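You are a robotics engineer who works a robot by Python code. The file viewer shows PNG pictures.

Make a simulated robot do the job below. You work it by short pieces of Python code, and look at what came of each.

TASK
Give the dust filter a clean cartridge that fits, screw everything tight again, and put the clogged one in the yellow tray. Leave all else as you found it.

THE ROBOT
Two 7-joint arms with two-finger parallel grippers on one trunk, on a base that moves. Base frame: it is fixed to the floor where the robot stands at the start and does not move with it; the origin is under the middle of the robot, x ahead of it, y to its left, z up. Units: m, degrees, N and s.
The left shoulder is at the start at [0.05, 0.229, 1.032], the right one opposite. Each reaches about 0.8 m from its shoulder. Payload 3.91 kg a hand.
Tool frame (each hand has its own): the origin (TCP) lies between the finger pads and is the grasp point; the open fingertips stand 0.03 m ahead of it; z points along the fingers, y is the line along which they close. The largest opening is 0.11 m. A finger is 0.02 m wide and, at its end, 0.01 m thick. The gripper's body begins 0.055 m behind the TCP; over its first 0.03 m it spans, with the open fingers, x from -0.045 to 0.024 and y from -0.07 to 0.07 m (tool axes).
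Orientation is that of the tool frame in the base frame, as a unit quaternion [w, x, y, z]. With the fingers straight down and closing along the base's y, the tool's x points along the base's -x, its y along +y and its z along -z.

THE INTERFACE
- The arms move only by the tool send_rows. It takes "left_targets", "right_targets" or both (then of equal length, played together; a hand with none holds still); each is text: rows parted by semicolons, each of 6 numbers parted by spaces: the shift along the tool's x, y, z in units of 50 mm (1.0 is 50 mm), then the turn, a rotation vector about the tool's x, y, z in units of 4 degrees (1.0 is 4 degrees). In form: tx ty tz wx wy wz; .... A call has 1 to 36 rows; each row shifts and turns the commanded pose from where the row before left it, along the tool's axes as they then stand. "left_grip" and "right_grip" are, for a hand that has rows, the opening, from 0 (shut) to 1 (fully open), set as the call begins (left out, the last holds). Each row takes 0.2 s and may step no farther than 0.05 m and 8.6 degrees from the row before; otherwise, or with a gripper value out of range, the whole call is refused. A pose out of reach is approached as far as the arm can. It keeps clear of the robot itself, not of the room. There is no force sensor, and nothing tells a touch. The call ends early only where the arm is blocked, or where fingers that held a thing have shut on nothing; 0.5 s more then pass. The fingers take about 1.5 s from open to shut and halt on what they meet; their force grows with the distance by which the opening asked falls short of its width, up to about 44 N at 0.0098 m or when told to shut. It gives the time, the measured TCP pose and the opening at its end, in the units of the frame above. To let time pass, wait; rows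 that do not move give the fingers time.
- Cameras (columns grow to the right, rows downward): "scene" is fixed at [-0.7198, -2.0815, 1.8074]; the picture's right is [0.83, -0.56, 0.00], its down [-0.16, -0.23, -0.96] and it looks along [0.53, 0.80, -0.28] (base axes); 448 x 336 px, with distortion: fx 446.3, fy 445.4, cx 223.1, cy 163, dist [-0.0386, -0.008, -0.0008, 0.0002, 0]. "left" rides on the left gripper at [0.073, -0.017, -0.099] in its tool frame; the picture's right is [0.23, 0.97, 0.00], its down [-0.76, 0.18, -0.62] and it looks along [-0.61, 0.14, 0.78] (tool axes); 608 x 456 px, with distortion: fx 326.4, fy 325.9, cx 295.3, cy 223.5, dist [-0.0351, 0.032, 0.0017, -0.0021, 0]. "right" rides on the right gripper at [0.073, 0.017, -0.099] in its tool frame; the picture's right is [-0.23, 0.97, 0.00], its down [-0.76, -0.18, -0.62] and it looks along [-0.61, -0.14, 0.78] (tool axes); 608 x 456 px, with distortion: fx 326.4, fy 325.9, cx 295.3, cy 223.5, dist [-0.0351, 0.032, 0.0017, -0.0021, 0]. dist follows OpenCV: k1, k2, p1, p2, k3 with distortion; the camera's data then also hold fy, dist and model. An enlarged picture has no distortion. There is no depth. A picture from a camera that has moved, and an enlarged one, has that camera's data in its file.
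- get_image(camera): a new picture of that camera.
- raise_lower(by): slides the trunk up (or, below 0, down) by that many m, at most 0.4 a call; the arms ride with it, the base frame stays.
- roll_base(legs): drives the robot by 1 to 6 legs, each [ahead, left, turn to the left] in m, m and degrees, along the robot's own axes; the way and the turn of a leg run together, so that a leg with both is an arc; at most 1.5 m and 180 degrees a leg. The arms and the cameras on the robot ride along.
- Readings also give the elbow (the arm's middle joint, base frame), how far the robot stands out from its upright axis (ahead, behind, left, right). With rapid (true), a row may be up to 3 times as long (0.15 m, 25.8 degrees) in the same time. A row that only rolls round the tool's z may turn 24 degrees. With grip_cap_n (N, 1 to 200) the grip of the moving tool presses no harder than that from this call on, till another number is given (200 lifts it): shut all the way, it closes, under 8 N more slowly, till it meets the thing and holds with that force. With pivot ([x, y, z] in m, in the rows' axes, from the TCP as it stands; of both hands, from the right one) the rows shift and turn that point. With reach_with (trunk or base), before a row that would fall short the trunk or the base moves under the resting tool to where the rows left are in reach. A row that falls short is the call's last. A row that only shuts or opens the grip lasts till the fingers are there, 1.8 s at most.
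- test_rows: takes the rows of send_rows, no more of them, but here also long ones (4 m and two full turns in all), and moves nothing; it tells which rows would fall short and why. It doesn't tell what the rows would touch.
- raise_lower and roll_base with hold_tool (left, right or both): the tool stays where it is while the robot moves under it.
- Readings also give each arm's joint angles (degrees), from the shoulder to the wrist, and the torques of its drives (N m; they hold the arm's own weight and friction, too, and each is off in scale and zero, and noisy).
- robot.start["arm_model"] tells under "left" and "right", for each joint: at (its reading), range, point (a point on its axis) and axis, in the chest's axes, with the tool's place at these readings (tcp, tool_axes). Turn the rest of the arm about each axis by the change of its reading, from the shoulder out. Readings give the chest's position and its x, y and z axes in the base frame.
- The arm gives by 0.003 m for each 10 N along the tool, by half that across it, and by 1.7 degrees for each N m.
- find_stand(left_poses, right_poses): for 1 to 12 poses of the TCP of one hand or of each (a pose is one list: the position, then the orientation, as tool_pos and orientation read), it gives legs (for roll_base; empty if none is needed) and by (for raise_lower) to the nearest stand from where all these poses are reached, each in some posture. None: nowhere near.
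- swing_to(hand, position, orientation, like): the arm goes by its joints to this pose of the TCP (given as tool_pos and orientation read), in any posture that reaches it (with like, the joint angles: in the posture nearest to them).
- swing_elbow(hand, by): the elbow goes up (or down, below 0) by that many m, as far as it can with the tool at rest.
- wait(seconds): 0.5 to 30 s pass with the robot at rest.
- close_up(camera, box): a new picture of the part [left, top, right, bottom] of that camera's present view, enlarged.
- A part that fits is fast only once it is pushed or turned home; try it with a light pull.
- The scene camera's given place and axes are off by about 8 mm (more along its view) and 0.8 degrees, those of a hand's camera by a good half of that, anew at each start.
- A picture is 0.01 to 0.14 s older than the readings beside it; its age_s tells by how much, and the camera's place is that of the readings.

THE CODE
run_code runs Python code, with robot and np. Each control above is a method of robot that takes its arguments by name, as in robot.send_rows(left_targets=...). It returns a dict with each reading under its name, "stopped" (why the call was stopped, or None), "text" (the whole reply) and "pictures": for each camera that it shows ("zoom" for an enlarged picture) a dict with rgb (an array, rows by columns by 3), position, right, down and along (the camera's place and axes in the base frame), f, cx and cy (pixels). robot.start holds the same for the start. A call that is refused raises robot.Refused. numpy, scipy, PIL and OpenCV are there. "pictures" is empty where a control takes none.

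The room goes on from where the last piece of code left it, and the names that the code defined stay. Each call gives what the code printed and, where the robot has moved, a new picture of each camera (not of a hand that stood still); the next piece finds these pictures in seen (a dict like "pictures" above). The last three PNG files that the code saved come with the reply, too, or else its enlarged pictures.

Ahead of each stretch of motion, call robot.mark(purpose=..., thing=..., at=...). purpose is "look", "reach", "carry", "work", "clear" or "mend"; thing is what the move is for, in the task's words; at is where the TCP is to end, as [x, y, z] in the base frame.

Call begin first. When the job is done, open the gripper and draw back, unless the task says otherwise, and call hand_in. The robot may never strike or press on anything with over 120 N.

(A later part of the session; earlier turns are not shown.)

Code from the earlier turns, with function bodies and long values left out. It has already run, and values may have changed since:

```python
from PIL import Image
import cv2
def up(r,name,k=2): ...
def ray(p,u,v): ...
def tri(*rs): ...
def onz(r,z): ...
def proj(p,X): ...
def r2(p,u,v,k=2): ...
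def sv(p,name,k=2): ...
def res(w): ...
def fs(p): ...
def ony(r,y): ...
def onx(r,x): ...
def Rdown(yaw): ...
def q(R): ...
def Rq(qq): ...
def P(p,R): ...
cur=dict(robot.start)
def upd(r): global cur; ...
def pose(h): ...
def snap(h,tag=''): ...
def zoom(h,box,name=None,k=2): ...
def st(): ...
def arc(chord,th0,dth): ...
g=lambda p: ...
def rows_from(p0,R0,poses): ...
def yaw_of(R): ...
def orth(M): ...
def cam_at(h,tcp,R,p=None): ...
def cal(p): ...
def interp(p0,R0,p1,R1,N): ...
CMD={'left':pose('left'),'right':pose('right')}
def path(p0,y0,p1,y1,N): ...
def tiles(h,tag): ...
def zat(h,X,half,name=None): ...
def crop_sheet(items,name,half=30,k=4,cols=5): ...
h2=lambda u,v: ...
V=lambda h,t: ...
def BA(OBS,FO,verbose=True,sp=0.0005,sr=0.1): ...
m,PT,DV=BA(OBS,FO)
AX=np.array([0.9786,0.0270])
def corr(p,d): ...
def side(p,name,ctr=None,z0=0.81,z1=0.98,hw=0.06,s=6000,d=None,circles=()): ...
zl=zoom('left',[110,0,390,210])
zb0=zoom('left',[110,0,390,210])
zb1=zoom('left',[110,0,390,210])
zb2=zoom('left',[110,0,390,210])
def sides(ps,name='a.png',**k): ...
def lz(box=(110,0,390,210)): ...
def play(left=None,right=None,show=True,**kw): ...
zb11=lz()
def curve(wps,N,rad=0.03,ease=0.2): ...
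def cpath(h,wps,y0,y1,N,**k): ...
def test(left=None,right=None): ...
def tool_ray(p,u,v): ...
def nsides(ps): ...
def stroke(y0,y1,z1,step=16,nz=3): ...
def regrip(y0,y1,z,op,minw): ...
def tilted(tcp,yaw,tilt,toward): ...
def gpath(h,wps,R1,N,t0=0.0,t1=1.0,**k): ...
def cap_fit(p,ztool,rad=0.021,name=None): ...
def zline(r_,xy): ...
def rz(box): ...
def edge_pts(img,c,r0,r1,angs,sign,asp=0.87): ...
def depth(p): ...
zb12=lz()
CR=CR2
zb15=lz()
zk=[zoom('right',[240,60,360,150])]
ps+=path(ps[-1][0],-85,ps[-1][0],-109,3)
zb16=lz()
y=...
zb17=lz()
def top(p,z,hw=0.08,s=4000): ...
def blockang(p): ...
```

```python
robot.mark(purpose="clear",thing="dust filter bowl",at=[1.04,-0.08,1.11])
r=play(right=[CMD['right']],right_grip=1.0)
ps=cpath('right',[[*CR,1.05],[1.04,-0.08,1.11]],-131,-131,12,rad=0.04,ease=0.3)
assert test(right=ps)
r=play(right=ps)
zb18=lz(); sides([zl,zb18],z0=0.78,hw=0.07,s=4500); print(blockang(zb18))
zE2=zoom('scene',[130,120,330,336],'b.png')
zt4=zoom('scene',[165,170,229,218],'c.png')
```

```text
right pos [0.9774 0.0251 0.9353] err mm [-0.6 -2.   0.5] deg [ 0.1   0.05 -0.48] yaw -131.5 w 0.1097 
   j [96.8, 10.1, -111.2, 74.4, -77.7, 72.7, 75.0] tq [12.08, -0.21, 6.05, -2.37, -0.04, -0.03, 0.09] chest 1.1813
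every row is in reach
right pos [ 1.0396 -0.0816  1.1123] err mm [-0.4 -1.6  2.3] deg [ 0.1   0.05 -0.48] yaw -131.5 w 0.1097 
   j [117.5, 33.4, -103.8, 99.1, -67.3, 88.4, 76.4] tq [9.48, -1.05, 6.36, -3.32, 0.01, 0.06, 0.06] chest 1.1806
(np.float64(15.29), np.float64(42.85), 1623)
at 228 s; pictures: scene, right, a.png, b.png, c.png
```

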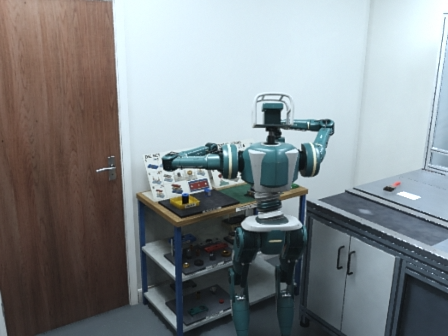

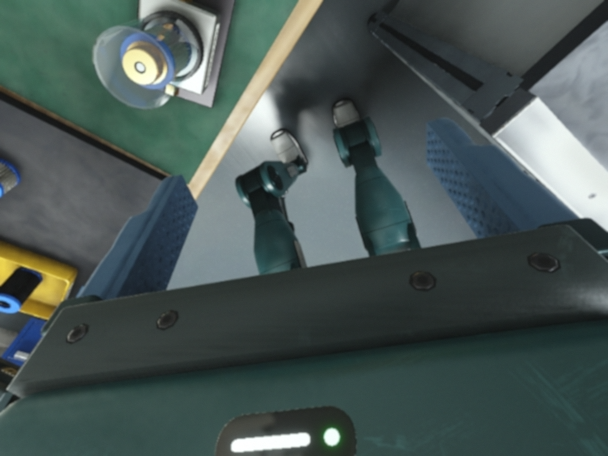

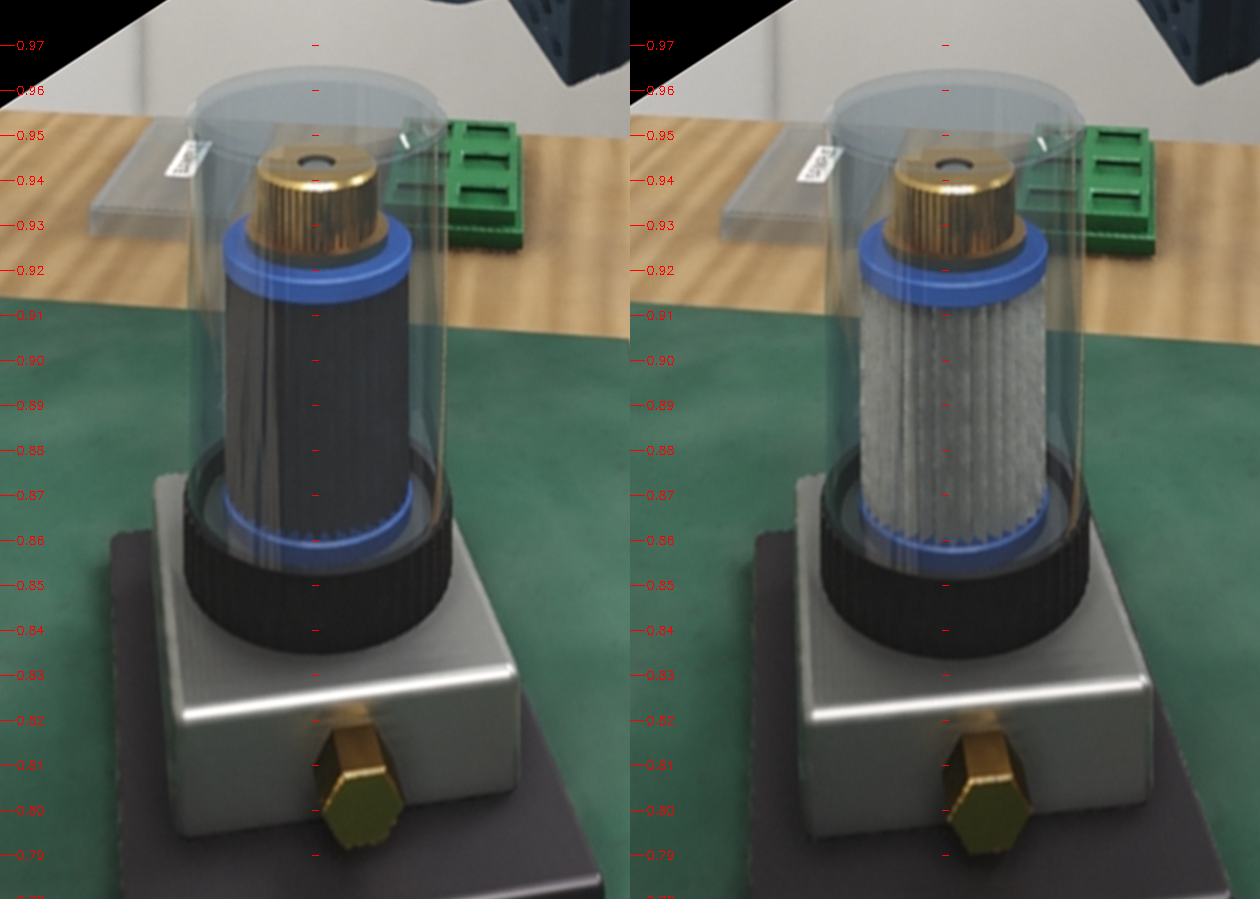

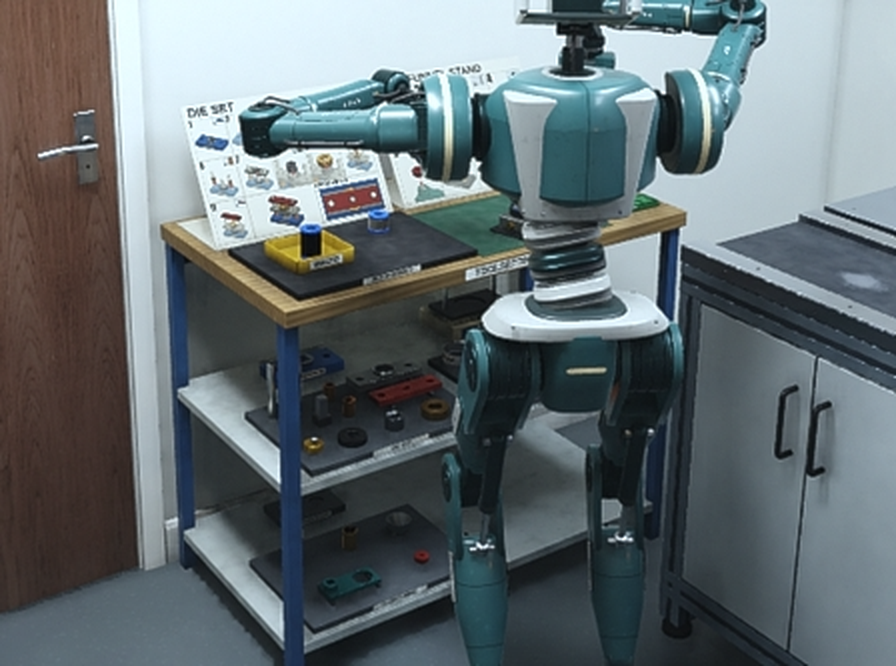

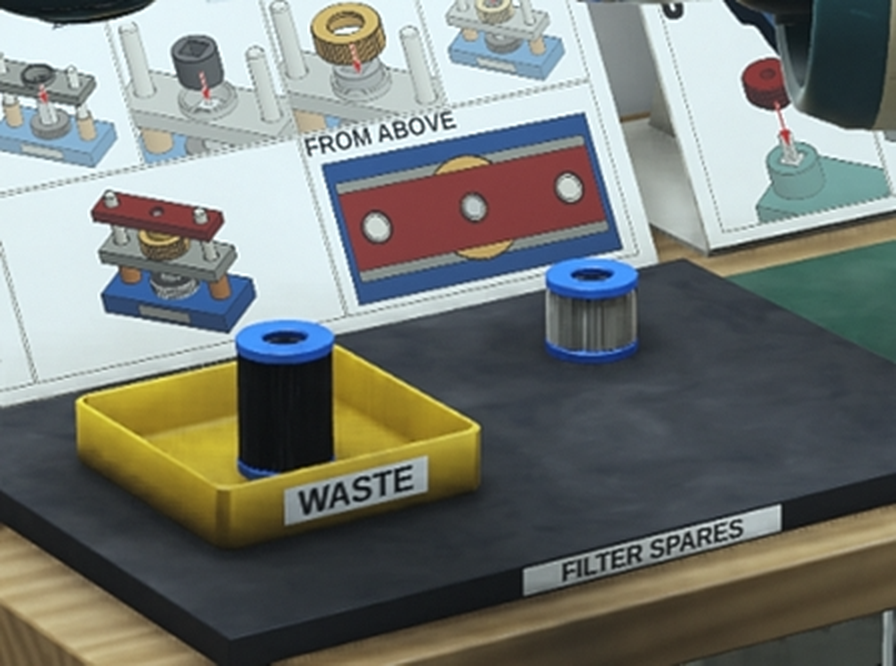

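Request:
hand_in()

```text
Handed in.
```

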